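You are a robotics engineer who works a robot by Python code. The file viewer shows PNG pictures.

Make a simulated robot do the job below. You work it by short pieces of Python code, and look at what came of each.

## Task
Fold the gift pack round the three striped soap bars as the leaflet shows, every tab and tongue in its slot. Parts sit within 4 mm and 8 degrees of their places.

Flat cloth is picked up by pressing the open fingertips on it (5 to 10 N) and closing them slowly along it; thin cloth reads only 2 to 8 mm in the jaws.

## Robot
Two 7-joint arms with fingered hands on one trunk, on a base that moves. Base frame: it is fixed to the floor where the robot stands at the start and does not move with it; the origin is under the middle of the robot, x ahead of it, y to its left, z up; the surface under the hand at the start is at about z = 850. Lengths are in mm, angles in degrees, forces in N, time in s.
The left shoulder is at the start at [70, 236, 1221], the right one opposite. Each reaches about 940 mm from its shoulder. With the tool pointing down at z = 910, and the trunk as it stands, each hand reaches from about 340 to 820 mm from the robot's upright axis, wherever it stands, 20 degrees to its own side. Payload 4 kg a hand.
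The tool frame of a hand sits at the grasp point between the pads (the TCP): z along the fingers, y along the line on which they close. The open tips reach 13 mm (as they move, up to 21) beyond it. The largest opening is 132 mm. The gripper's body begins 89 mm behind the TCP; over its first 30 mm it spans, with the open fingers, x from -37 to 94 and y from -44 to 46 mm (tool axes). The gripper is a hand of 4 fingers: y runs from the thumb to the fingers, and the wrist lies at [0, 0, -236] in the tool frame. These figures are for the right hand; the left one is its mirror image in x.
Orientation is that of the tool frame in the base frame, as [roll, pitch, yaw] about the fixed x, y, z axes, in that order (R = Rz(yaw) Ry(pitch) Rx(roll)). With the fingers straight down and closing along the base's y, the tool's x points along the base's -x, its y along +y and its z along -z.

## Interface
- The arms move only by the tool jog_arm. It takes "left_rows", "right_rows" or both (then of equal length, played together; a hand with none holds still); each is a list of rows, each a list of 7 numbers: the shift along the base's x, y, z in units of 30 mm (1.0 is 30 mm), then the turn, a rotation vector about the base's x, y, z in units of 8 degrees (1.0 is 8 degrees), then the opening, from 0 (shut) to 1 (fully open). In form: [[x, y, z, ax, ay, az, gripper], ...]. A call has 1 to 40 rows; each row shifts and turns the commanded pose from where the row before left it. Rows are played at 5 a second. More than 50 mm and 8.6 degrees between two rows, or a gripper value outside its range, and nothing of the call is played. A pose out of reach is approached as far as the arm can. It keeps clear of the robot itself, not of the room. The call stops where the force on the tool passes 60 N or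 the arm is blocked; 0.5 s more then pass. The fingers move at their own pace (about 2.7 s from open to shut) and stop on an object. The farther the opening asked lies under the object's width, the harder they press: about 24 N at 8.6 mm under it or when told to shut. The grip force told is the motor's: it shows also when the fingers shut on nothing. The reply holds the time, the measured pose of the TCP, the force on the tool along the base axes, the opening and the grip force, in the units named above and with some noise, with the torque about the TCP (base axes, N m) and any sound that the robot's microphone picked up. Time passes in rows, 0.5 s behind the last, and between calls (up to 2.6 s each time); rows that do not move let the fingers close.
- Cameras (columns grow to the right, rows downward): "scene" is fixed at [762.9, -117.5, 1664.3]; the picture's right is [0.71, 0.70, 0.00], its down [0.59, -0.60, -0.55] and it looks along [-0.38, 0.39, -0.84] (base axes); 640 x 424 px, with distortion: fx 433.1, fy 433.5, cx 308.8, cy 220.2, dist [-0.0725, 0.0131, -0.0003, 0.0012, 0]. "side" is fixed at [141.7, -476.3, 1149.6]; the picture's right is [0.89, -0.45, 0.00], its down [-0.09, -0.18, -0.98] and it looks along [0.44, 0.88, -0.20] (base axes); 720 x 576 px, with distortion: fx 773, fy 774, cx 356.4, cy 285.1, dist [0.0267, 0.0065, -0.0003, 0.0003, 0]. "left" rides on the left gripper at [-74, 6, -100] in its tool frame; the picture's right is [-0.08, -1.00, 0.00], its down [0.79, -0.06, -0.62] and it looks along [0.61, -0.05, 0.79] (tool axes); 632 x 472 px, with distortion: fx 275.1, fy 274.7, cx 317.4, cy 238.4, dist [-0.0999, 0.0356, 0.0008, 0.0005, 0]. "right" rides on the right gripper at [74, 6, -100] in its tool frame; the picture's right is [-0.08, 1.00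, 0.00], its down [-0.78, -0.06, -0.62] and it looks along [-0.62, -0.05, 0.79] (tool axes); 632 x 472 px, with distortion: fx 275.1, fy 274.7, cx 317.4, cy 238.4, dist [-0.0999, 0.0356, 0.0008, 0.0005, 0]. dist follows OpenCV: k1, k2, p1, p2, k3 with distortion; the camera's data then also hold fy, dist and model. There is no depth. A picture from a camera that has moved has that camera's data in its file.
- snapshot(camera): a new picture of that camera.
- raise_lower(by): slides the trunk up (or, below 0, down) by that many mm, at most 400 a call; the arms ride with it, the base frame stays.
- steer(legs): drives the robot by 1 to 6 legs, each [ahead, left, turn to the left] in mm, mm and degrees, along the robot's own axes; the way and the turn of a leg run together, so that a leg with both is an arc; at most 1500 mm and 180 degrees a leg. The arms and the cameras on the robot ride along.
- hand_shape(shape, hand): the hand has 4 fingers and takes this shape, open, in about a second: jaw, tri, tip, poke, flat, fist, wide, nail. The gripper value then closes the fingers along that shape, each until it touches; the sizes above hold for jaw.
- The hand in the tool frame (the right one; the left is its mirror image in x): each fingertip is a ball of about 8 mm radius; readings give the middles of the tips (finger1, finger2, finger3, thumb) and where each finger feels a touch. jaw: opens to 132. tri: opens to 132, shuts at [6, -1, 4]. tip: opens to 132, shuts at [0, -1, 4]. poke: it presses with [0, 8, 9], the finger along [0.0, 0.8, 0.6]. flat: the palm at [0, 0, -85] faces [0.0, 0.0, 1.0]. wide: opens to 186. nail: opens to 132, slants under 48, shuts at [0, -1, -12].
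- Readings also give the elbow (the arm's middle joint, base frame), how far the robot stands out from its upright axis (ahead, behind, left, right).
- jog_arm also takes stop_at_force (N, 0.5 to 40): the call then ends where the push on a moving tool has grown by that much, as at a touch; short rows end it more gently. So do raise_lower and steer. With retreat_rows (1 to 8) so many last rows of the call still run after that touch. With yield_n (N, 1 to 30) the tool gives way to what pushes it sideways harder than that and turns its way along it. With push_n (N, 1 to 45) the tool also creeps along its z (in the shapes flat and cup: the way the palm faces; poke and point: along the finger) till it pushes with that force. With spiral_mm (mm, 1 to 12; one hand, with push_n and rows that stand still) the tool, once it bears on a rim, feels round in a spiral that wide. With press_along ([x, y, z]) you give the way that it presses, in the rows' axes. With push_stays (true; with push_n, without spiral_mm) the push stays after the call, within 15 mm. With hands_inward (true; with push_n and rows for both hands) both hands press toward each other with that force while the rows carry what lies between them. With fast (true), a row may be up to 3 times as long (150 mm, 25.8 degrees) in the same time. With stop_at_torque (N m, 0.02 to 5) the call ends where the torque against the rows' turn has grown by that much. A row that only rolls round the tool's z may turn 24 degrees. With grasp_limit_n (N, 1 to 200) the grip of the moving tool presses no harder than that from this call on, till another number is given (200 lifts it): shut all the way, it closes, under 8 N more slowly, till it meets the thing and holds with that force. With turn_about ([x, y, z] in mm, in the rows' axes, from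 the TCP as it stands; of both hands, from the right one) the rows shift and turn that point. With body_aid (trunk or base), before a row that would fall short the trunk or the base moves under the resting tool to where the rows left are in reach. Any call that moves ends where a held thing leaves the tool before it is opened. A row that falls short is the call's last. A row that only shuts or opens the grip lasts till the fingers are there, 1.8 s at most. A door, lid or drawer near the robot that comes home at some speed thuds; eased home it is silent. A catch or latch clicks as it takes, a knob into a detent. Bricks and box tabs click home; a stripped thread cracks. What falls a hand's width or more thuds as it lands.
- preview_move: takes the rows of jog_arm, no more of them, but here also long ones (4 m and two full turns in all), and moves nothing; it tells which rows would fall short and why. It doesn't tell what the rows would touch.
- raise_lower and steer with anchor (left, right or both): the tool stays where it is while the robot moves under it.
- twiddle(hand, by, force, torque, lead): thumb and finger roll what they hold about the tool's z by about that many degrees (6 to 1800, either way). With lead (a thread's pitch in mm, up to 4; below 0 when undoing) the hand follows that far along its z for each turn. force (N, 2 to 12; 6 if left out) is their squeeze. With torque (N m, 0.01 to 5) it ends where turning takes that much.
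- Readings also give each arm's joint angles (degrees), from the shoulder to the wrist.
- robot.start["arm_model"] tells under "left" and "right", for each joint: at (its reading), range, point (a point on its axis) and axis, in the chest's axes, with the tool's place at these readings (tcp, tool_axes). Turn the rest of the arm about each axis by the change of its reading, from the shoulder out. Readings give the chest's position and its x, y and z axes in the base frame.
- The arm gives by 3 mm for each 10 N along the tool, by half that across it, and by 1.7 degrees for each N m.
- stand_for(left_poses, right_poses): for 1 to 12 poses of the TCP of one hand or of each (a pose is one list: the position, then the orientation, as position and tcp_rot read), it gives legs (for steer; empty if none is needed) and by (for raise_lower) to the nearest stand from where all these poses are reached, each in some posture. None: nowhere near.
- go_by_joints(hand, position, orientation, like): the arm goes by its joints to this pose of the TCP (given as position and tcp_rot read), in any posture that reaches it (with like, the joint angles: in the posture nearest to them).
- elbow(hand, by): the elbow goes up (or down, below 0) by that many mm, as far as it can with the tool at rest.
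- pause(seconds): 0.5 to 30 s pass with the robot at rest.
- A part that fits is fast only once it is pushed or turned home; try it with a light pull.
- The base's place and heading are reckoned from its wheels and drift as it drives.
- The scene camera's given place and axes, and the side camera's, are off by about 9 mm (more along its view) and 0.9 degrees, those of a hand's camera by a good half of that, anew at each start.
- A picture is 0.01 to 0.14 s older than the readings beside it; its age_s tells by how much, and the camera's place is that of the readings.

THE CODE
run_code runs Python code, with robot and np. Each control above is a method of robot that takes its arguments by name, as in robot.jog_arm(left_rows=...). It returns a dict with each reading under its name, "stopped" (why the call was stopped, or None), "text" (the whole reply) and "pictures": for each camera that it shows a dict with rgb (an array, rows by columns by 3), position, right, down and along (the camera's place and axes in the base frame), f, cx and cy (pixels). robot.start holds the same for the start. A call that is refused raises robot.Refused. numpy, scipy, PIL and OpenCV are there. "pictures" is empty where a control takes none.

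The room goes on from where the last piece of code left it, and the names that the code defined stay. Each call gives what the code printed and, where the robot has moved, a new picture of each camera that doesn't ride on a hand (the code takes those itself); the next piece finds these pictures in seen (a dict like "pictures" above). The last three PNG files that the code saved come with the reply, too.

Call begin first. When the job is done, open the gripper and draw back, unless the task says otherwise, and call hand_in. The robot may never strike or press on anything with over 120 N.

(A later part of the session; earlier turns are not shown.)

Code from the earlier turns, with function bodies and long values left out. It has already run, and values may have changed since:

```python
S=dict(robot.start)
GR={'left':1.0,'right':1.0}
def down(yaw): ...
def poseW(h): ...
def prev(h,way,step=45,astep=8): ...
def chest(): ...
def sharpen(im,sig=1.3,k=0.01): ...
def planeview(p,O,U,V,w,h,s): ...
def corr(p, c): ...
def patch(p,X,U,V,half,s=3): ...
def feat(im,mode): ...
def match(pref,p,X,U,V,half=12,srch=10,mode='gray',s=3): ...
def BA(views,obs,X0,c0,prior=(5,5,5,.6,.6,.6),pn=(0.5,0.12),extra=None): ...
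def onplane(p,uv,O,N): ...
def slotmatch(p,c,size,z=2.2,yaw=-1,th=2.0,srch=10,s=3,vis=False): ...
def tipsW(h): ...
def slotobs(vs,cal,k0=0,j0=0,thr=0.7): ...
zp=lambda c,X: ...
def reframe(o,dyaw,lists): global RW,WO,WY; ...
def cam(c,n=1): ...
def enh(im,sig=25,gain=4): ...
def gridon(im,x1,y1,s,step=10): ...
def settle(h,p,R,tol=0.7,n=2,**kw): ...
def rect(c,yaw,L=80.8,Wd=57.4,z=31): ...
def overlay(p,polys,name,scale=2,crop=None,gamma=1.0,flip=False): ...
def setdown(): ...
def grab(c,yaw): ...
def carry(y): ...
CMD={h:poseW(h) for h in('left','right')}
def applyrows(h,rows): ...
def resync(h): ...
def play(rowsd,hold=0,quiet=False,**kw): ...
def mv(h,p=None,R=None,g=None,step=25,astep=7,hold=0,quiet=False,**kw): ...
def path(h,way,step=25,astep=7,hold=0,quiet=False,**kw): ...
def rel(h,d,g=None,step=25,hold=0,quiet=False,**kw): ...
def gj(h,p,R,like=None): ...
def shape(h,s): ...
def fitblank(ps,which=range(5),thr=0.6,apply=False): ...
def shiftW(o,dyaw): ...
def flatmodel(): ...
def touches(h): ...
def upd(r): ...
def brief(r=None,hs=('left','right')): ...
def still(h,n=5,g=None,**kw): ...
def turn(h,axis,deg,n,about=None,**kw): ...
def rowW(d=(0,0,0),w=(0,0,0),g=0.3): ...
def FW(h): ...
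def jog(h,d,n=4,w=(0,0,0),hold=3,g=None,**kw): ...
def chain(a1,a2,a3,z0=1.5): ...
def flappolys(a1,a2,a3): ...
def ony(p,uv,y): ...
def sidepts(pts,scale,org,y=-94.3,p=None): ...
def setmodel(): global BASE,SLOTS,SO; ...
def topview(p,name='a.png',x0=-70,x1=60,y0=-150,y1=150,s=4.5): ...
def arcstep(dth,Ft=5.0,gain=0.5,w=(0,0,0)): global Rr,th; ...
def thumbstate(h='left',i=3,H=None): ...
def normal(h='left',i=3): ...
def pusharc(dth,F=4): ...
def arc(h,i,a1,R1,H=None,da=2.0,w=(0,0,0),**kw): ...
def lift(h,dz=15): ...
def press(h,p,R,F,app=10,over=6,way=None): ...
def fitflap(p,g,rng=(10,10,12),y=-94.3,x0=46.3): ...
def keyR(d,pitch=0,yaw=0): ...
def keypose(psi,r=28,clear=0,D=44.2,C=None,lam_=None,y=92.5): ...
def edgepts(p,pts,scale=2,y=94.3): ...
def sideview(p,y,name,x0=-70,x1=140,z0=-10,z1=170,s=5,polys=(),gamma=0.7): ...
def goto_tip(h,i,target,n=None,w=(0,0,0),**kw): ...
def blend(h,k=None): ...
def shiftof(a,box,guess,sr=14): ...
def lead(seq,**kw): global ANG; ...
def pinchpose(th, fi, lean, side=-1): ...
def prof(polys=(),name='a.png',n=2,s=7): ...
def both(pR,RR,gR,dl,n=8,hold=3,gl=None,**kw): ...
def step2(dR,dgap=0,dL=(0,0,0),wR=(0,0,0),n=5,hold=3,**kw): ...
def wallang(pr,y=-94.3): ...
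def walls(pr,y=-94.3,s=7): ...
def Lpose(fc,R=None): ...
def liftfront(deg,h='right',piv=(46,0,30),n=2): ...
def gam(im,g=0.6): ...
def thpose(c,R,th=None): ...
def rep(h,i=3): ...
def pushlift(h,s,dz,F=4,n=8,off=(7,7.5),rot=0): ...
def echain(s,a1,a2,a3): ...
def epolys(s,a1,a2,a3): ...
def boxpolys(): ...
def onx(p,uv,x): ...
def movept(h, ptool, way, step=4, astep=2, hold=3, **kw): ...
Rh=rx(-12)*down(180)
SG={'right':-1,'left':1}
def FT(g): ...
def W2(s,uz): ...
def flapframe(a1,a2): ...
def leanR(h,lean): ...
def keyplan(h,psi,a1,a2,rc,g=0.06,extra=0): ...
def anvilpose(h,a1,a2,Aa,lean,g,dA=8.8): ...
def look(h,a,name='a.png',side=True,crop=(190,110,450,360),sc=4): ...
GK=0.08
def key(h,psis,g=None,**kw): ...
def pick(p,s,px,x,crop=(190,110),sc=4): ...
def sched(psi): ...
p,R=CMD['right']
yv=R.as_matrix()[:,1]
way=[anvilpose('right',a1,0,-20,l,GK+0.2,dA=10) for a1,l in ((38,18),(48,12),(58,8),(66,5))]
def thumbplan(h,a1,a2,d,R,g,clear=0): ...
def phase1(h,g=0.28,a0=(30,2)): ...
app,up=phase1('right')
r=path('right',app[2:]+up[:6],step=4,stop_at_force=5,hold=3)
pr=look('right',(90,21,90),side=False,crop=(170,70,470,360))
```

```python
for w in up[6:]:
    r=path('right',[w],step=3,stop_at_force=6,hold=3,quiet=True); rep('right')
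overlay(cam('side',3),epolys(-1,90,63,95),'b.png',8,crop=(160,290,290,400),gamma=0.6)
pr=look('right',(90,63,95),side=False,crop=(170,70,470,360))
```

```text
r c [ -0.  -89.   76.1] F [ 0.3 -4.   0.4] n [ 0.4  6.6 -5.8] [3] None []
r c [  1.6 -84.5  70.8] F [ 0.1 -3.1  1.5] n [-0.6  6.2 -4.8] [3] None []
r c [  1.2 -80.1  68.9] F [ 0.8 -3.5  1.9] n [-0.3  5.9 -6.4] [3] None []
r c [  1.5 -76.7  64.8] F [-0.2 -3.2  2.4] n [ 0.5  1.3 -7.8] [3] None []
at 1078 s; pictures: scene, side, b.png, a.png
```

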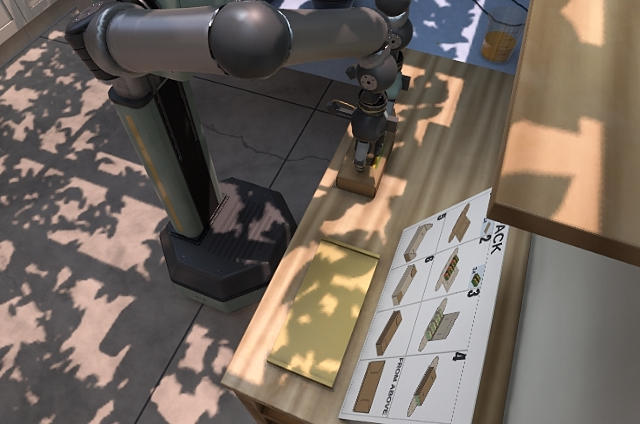

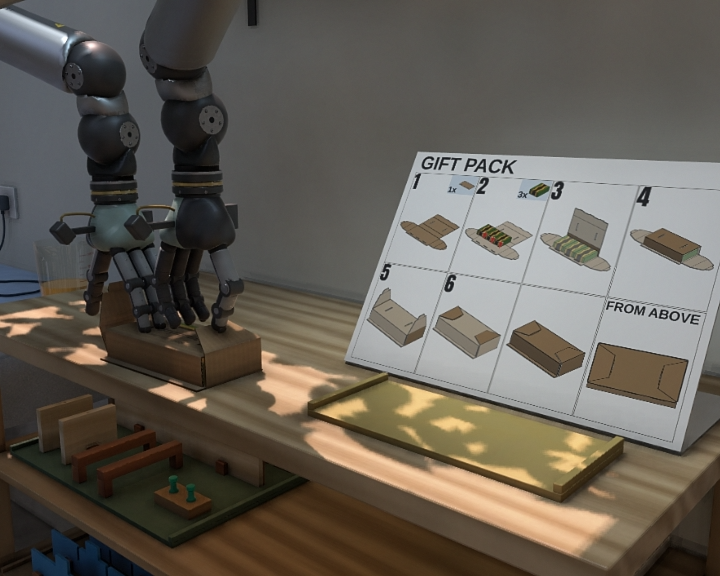

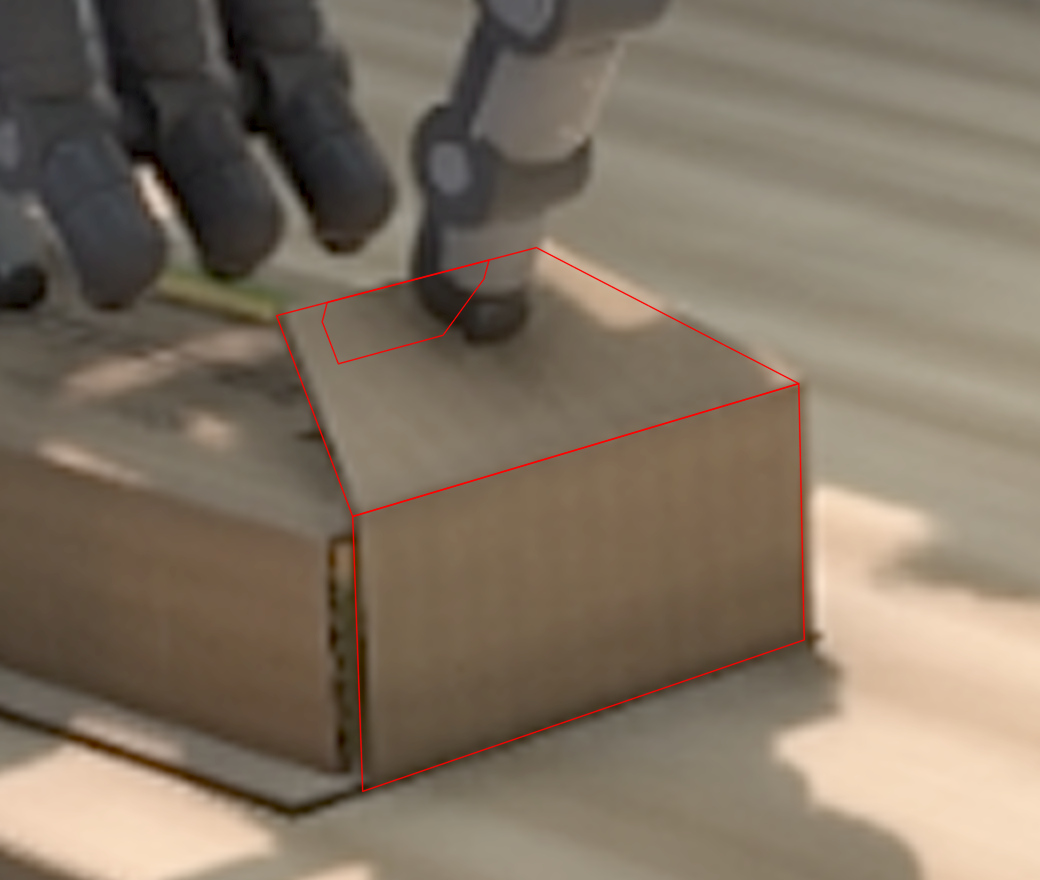

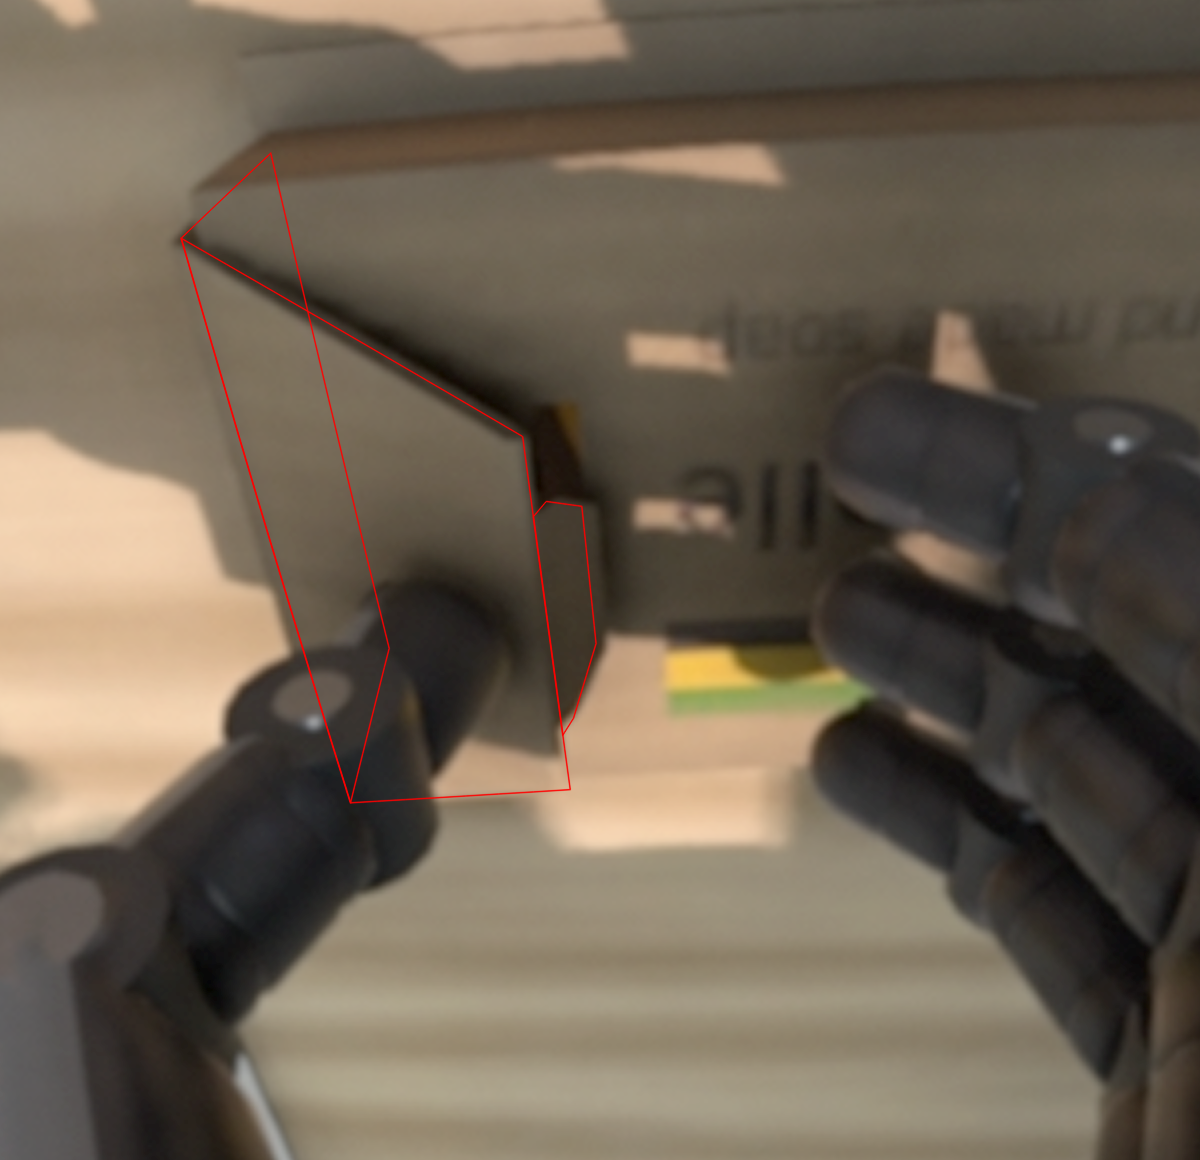

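```python
def zoom(h,name='a.png',crop=(270,150,370,280),sc=9,polys=(),g=0.55):
    p=cam(h,3); overlay(p,list(polys),name,sc,crop=crop,gamma=g); return p
r=jog('right',(0,-1.0,-2.5),n=3,quiet=True); rep('right'); zoom('right','b.png')
r=jog('right',(0,-0.7,-2.0),n=3,quiet=True); rep('right'); pr=zoom('right','a.png')
overlay(cam('side',3),[],'c.png',10,crop=(170,300,270,380),gamma=0.6)
```

```text
r c [  0.6 -75.7  63.7] F [ 0.7 -2.   2.4] n [ 0.  -2.2 -9.7] [3] None []
r c [  0.7 -76.5  61.4] F [-0.   0.4  3.4] n [ -0.4  -2.7 -10.4] [3] None []
at 1081 s; pictures: scene, side, b.png, a.png, c.png
```

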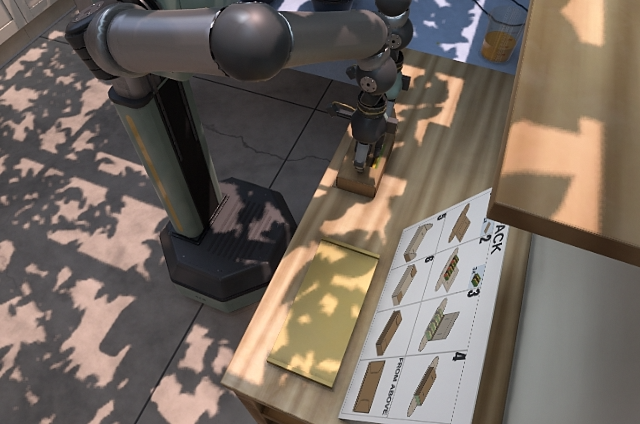

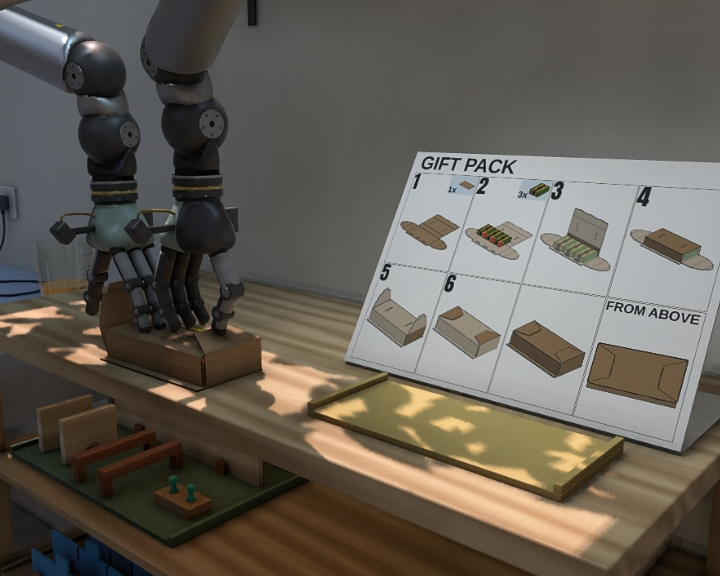

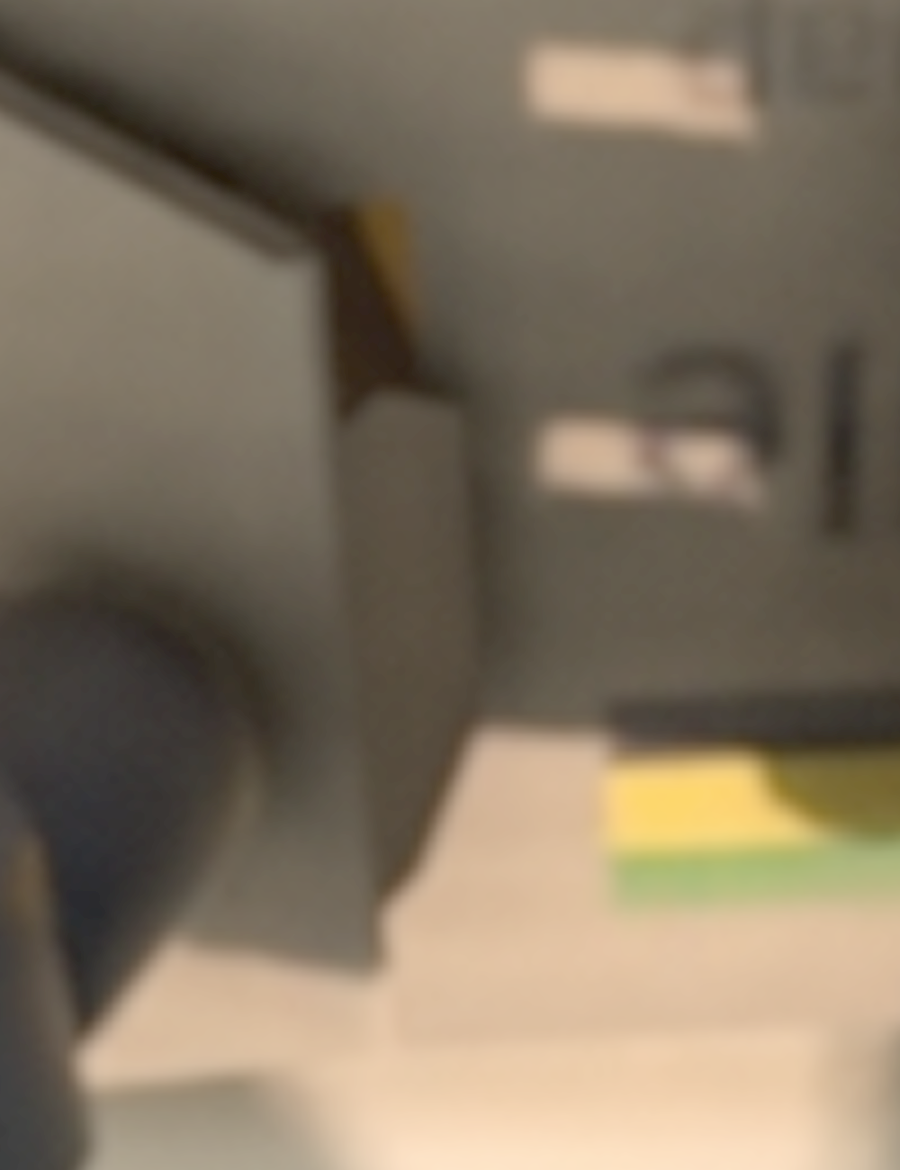

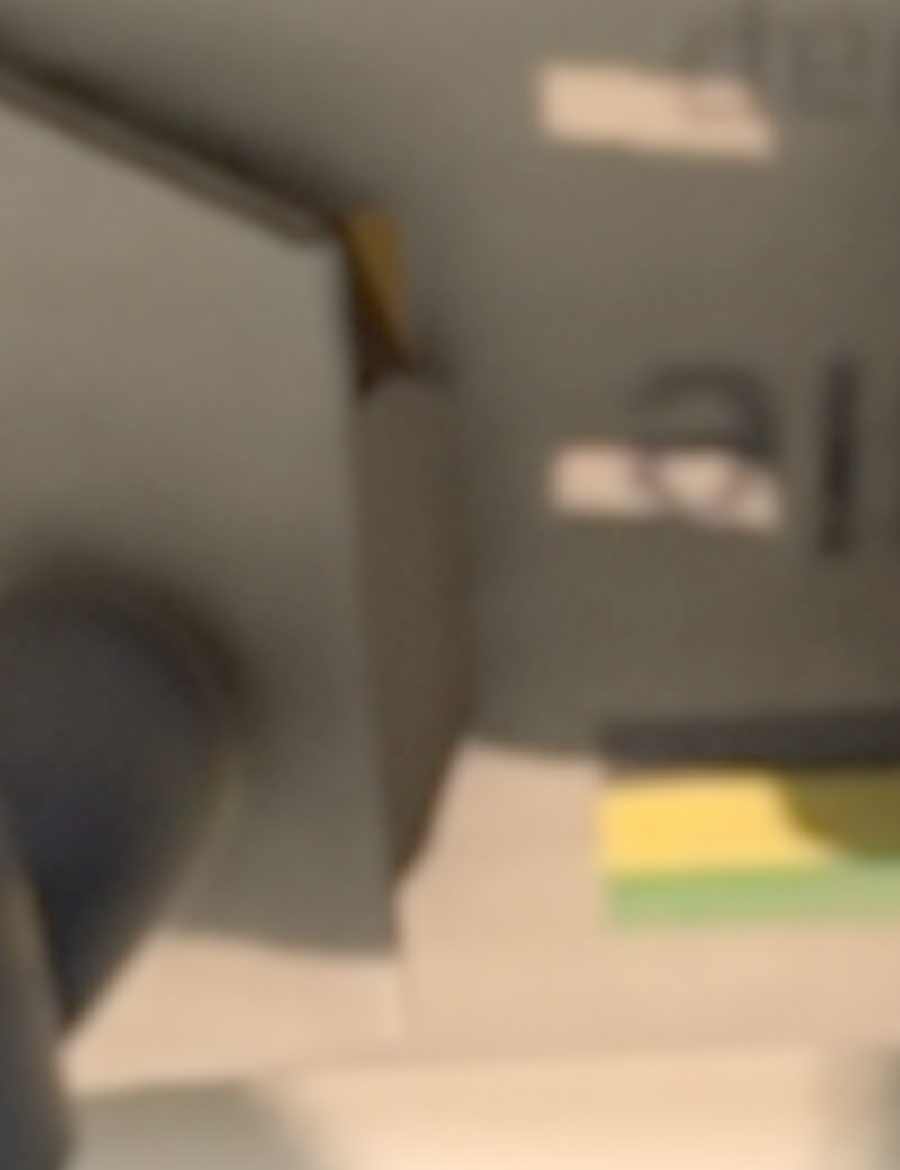

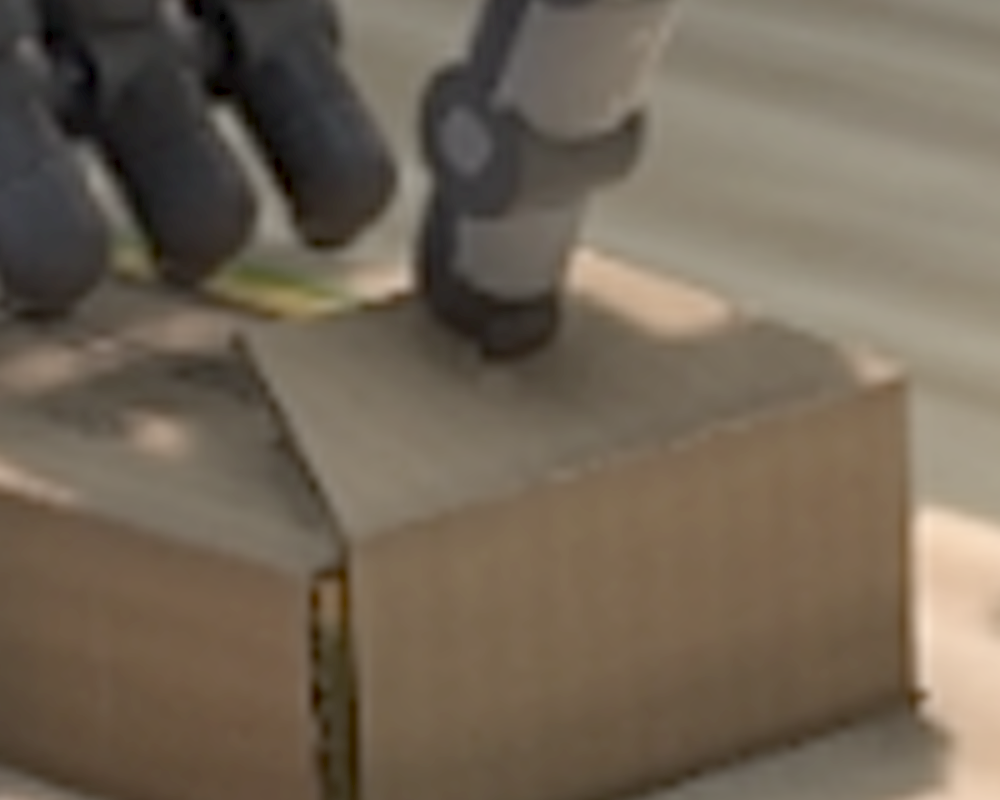

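```python
r=jog('right',(0,-1.5,-0.8),n=3,quiet=True); rep('right'); zoom('right','b.png')
r=jog('right',(0,-1.5,-0.8),n=3,quiet=True); rep('right'); pr=zoom('right','a.png')
overlay(cam('side',3),epolys(-1,88,74,90),'c.png',10,crop=(170,300,270,380),gamma=0.6)
```

```text
r c [  1.  -76.1  59.6] F [-0.8  0.5  4. ] n [-0.2 -3.  -9.3] [3] None []
r c [  1.6 -79.4  58.9] F [0.3 0.5 3.7] n [-0.2 -4.3 -9.2] [3] None []
at 1084 s; pictures: scene, side, b.png, a.png, c.png
```

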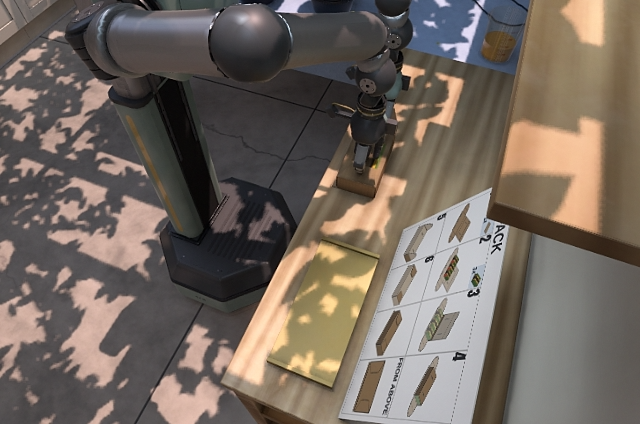

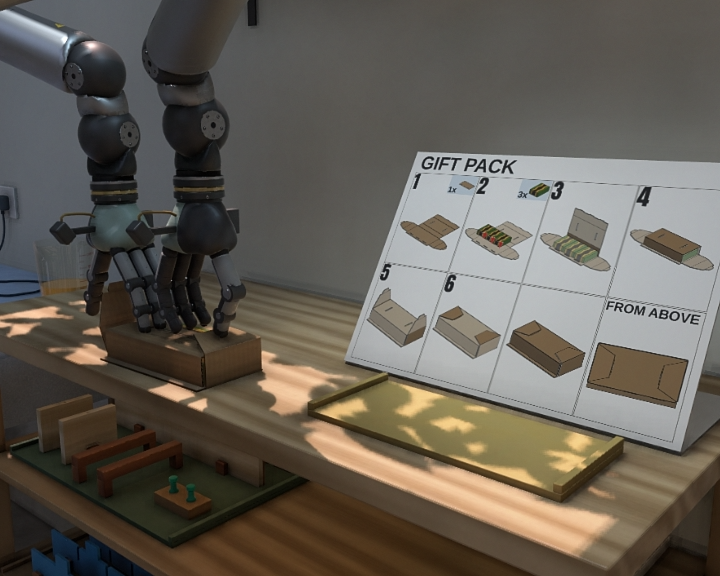

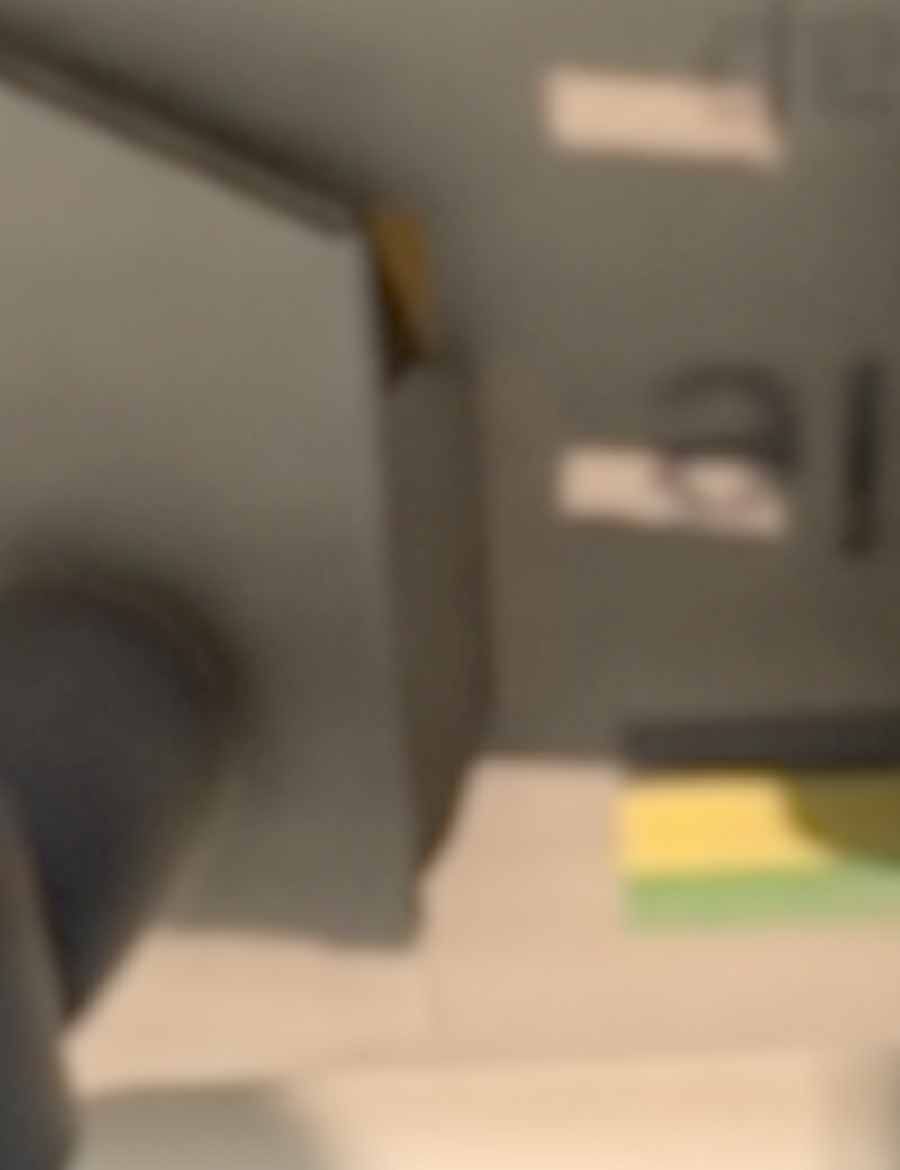

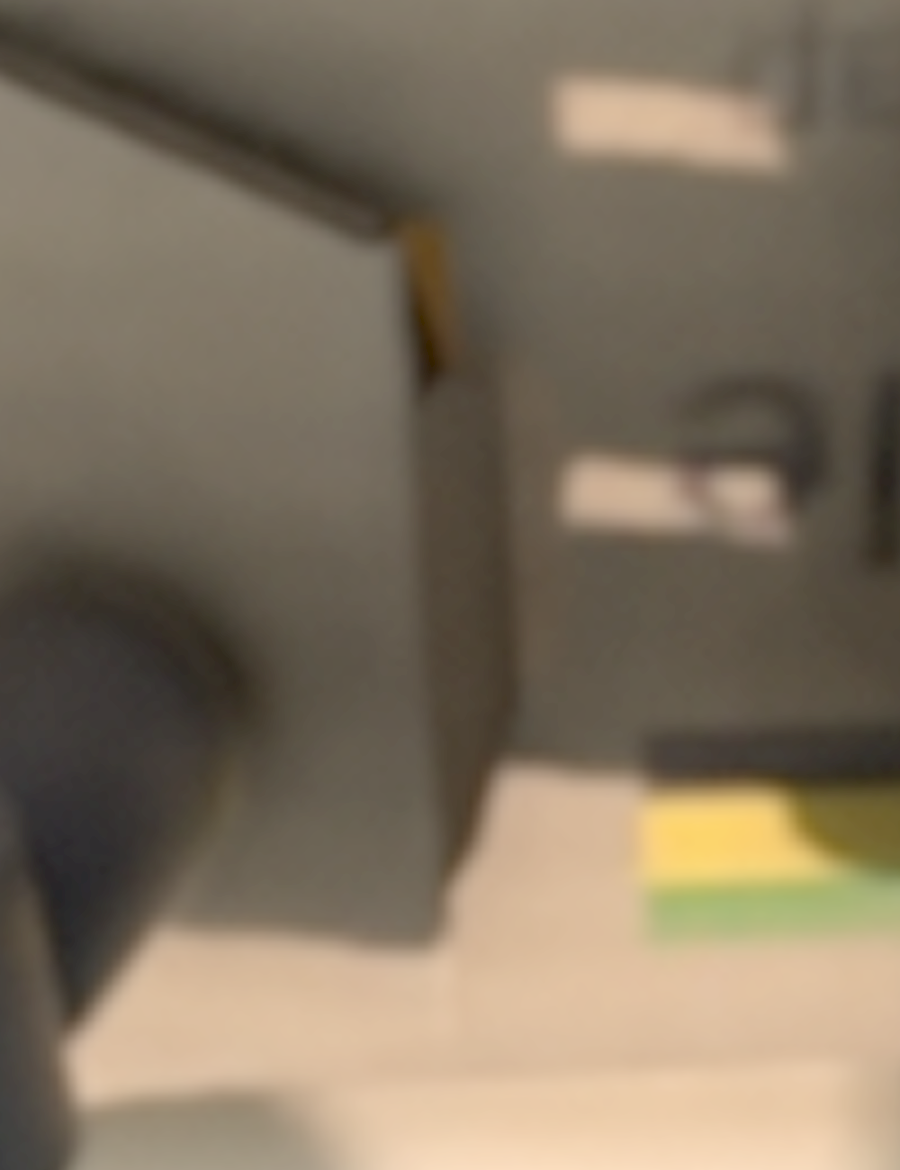

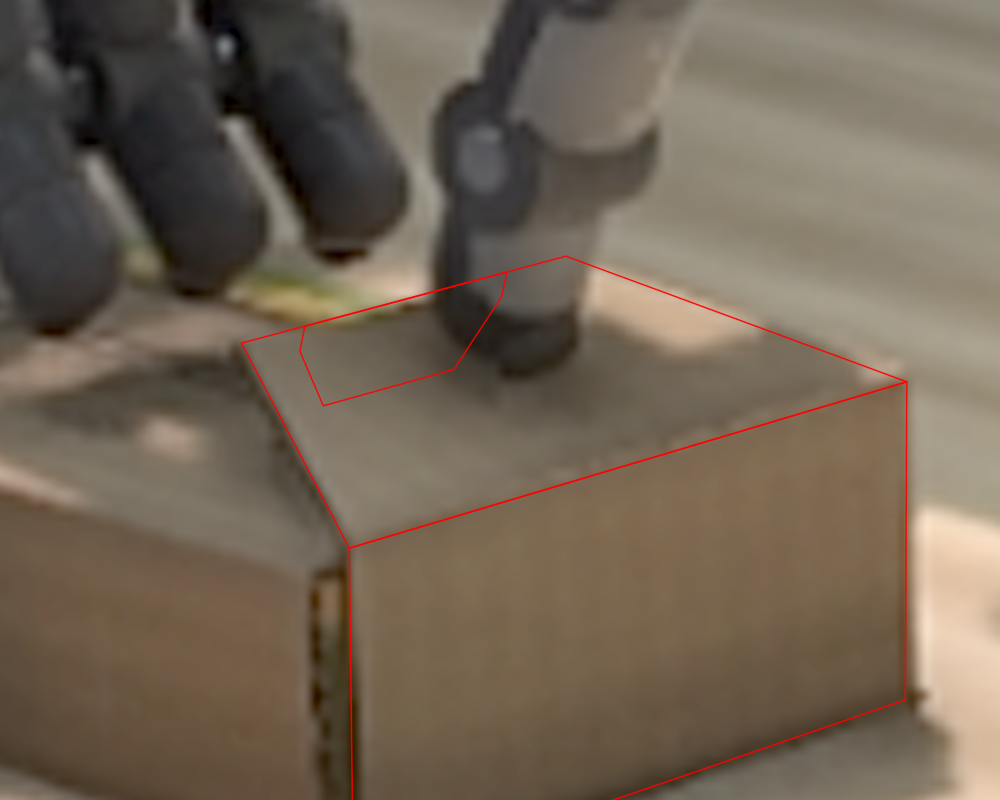

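```python
p=zoom('right','a.png')
pr=cam('right',2); overlay(pr,[],'b.png',2,gamma=0.7)
overlay(cam('side',2),[],'c.png',6,crop=(150,240,350,400))
print(poseW('right')[0], tipsW('right').round(1), CMD['right'][0], GR)
```

```text
[  0.9 -51.7  62.9] [[-21.9 -25.5  57.1]
 [  0.9 -25.5  57.6]
 [ 22.7 -25.9  58.5]
 [  1.6 -79.4  58.9]] [  1.2 -53.5  62. ] {'left': 1.0, 'right': 0.28}
at 1084 s; pictures: a.png, b.png, c.png
```

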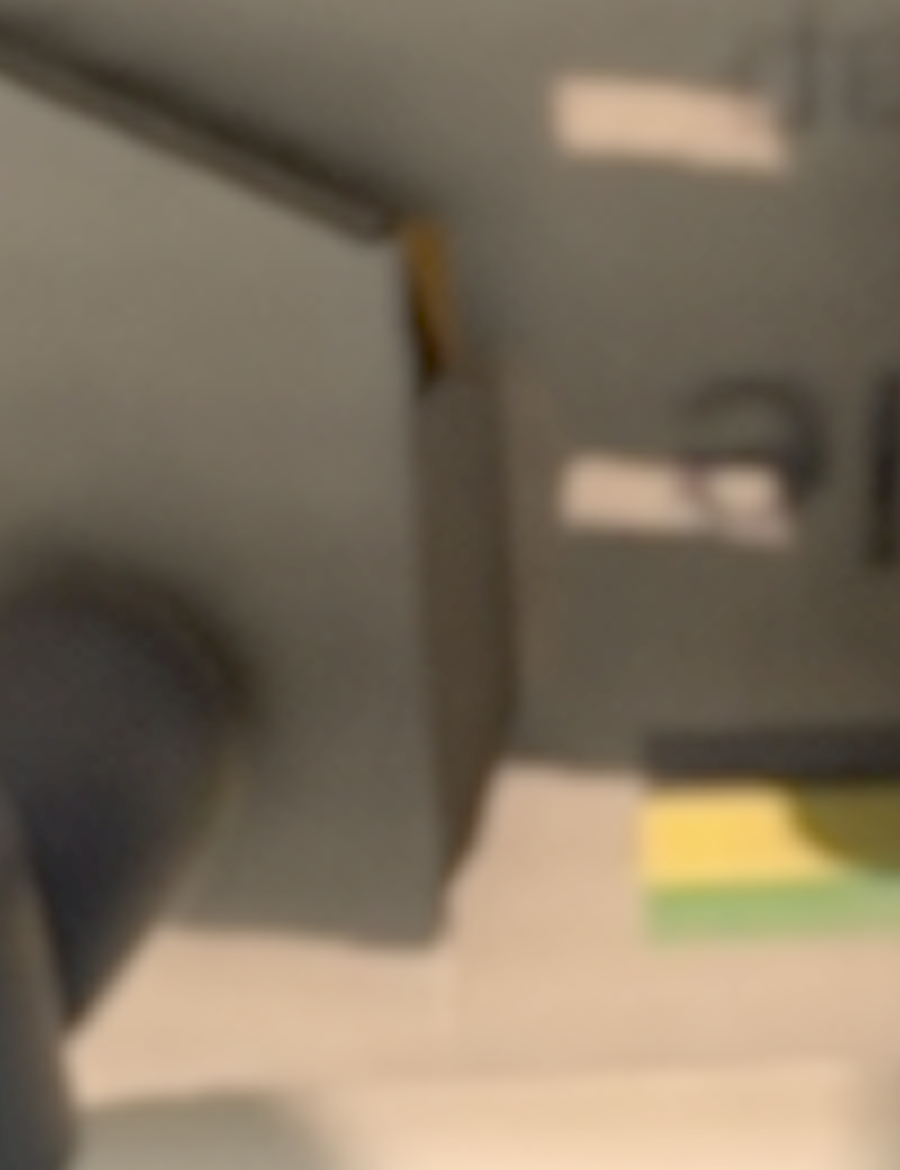

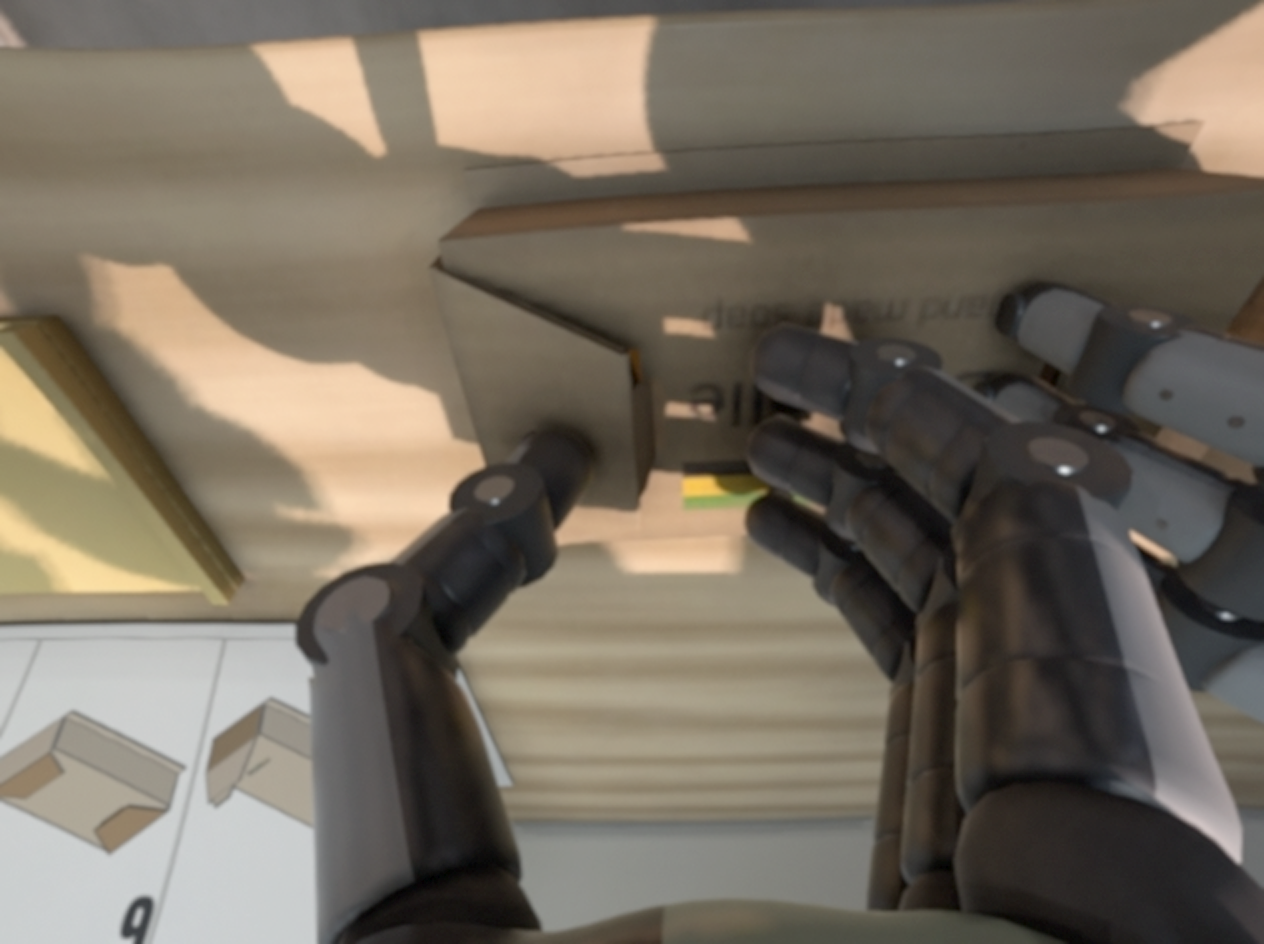

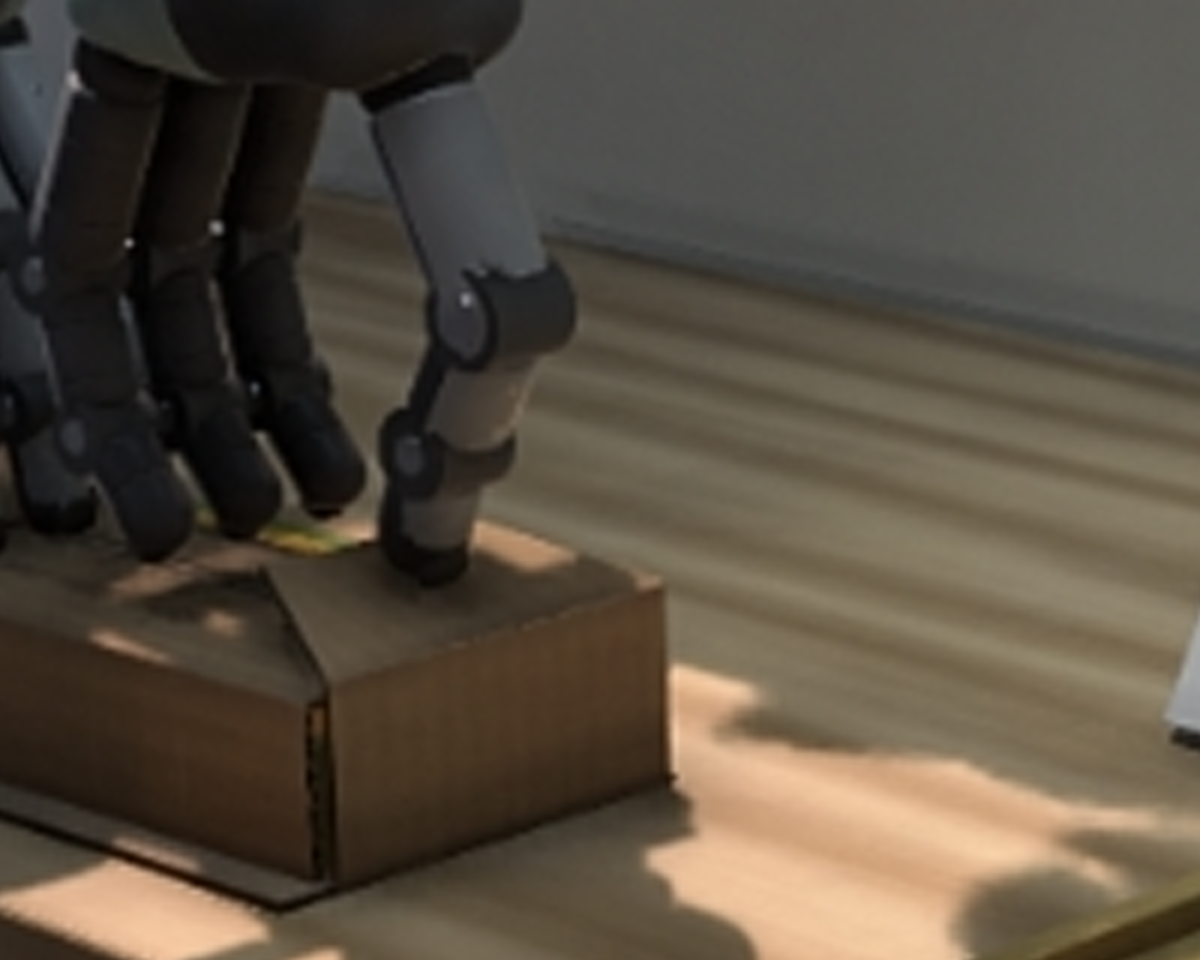

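```python
overlay(cam('side',2),[],'a.png',2,crop=(0,0,450,450),gamma=0.6)
overlay(cam('scene',2),[],'b.png',3,crop=(120,60,460,360),gamma=0.7)
overlay(cam('left',2),[],'c.png',2,gamma=0.7)
brief(S['_last'])
print(S['_last']['text'])
```

```text
L [ -0.5 109.1  49. ] z [   1   -3 -100] y [  -1 -100    3] meanF [-0.2  0.3 14.5] gap 131.3 gf 0.0 q [ 107   24 -117  104  -65   11   81]
    touch tool [[-22.9, 74.2, 11.0], [0.0, 73.8, 10.7], [22.5, 74.4, 11.1], None] W [[-23.9, 34.7, 40.4], [-1.0, 35.0, 40.9], [21.5, 34.2, 40.7], None]
R [  0.9 -51.7  62.9] z [   0   -1 -100] y [  0 100  -1] meanF [0.3 0.5 3.7] gap 36.6 gf 0.0 q [ 111   15 -120  100  -63   16   81]
    touch tool [None, None, None, [-0.4, -31.8, 13.4]] W [None, None, None, [1.4, -83.6, 49.7]]
t: 1084.0
left_position: [325.6, 566.0, 899.5]
left_tcp_rot: [178.0, -0.4, 24.0]
left_force: [-0.7, -0.2, 13.1]
left_mean force: [-0.26, 0.18, 14.48]
left_still pressing with: 15
left_moment: [-0.94, -0.44, -0.01]
left_finger_gap: 131.3
left_gripper_force: 0.0
left_shape: jaw
left_fingertips: [[-22.8, 74.1, 4.7], [0.4, 73.8, 4.4], [22.5, 73.8, 4.5], [-0.1, -74.7, 4.8]]
left_touch: [[-22.9, 74.2, 11.0], [0.0, 73.8, 10.7], [22.5, 74.4, 11.1], -]
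left_joint angles: [107.4, 23.9, -116.8, 104.2, -65.1, 10.6, 80.9]
left_elbow: [120.4, 755.3, 1313.6]
right_position: [393.3, 420.1, 913.4]
right_tcp_rot: [-179.6, 0.1, -155.4]
right_force: [0.2, 1.4, 3.8]
right_mean force: [0.06, 0.63, 3.7]
right_moment: [-0.13, -0.04, 0.01]
right_finger_gap: 36.6
right_gripper_force: 0.0
right_shape: jaw
right_fingertips: [[22.7, 26.4, 5.6], [-0.1, 26.3, 5.1], [-21.9, 25.8, 4.3], [-0.6, -27.6, 4.2]]
right_touch: [-, -, -, [-0.4, -31.8, 13.4]]
right_joint angles: [111.3, 14.9, -119.7, 99.7, -63.3, 15.9, 80.8]
right_elbow: [370.4, 155.6, 1338.9]
right joints allow a turn about the tool's z of: [100.0, -260.0]
trunk travel left (down, up): [-708.0, 232.0]
robot x, y, heading: [-108.1, 283.1, 22.4]
stands out: [558.0, 288.0, 425.0, 370.0]
chest position: [-106.0, 285.3, 1228.7]
chest axes: [[0.9259, 0.3778, -0.0025], [-0.3778, 0.9259, -0.0003], [0.0022, 0.0012, 1.0]]
at 1084 s; pictures: a.png, b.png, c.png
```

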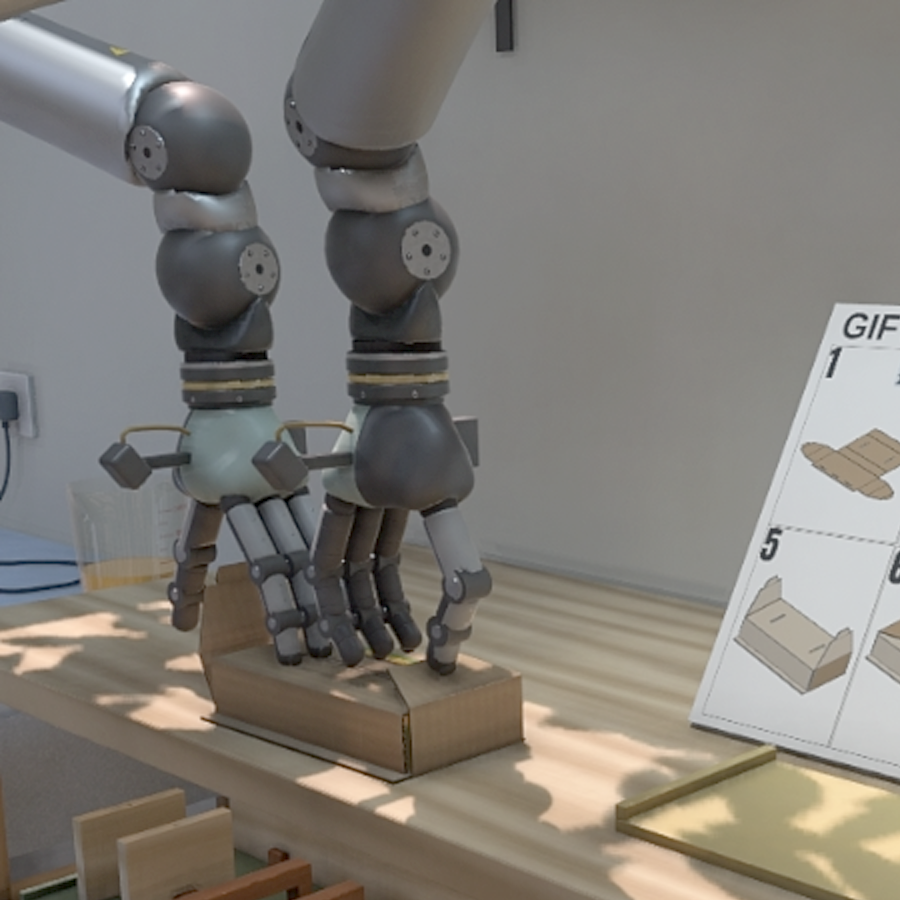

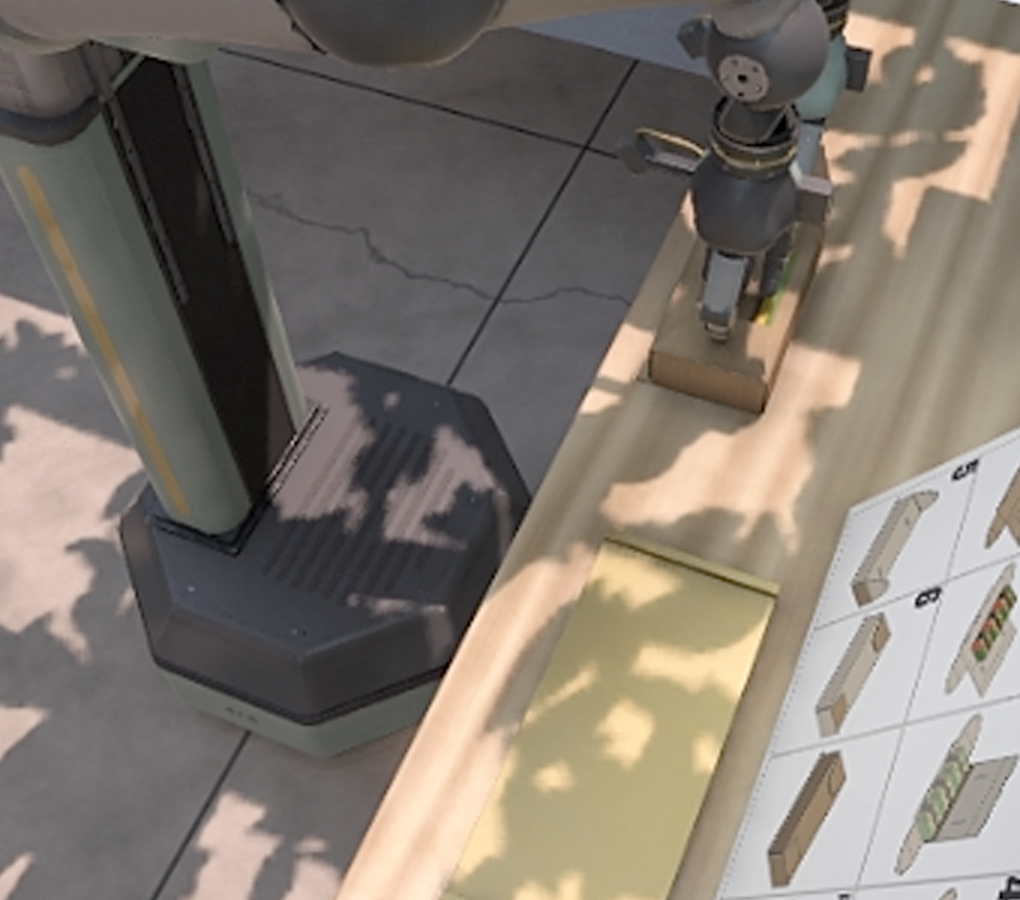

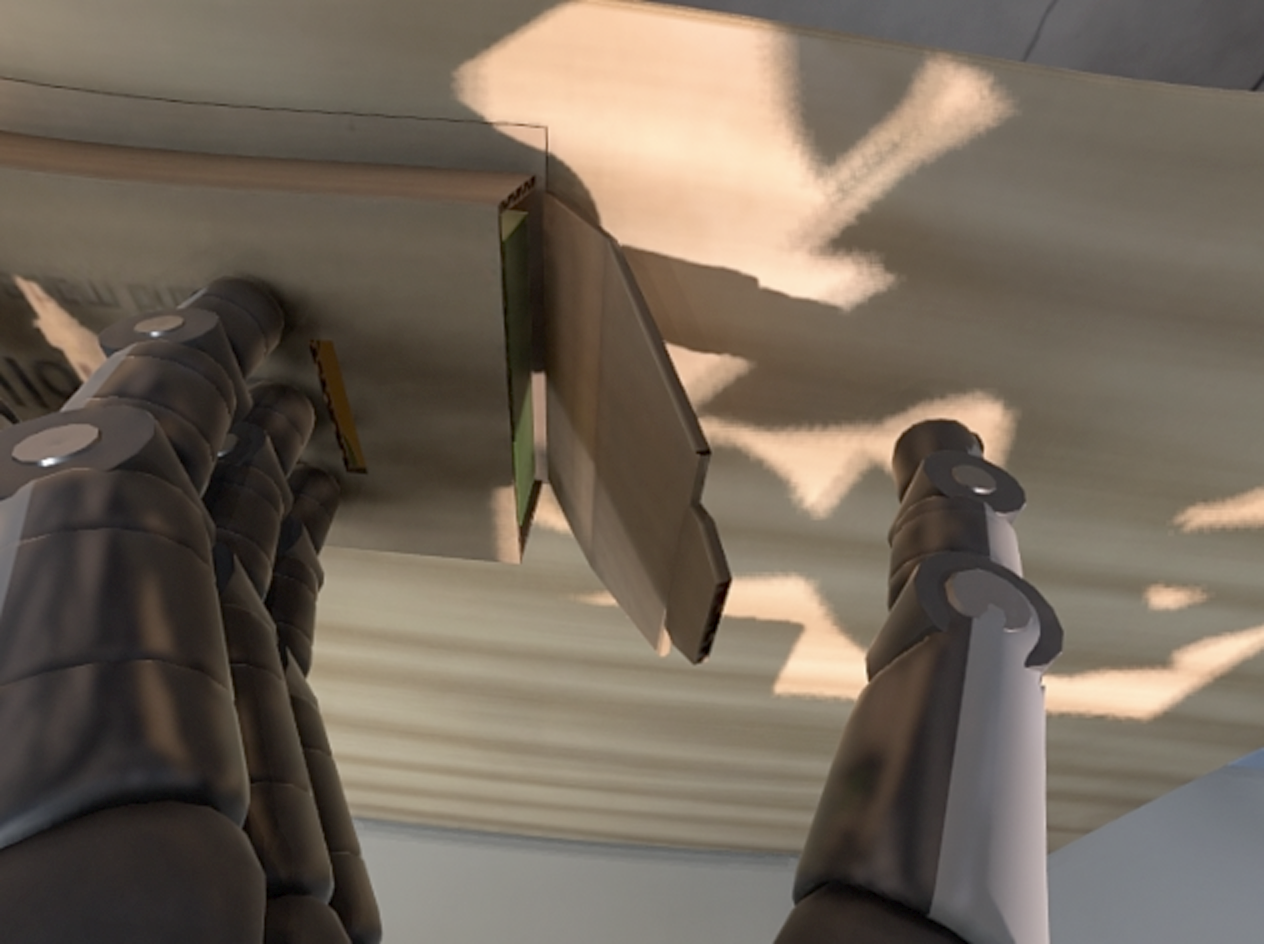

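```python
h='right'
way=[thumbplan(h,90,69,23.5,leanR(h,0),0.28)]
path(h,way,step=1.5,astep=2,hold=1)
rep(h)
for d,l,g in ((26,2,0.22),(28.5,4,0.16),(31,6,0.11)):
    path(h,[thumbplan(h,90,69,d,leanR(h,l),g)],step=1.2,astep=1,hold=2,quiet=True); rep(h); print(S['right_finger_gap'],S['right_gripper_force'],tipsW(h)[1].round(1))
p=look(h,(90,69,89))
```

```text
R [ -0.5 -50.8  64. ] z [   0   -1 -100] y [  0 100  -1] F [-0.4  1.   2.9] gap 36.7 gf 0.0 q [ 111   15 -120  100  -63   16   81]
    touch tool [None, None, None, [0.0, -31.6, 14.1]] W [None, None, None, [-0.4, -82.4, 50.1]]
r c [  0.2 -78.4  60. ] F [-0.4  1.   2.9] n [-0.6 -4.1 -9.9] [3] None []
r c [  0.9 -77.7  59.5] F [-0.2 -1.   2. ] n [  0.5  -3.6 -10.7] [3] None []
28.6 0.2 [ -0.2 -31.9  57.3]
r c [  0.3 -74.3  62.6] F [ 0.2 -0.4  1.6] n [  3.9  -3.7 -10.7] [3] None []
22.5 0.1 [  0.6 -36.5  58.2]
r c [  2.6 -72.3  63.4] F [-0.1 -0.7  1.9] n [  2.8  -4.4 -11.2] [3] None []
13.8 0.2 [  1.2 -40.2  58.8]
at 1089 s; pictures: scene, side, a.png, b.png
```

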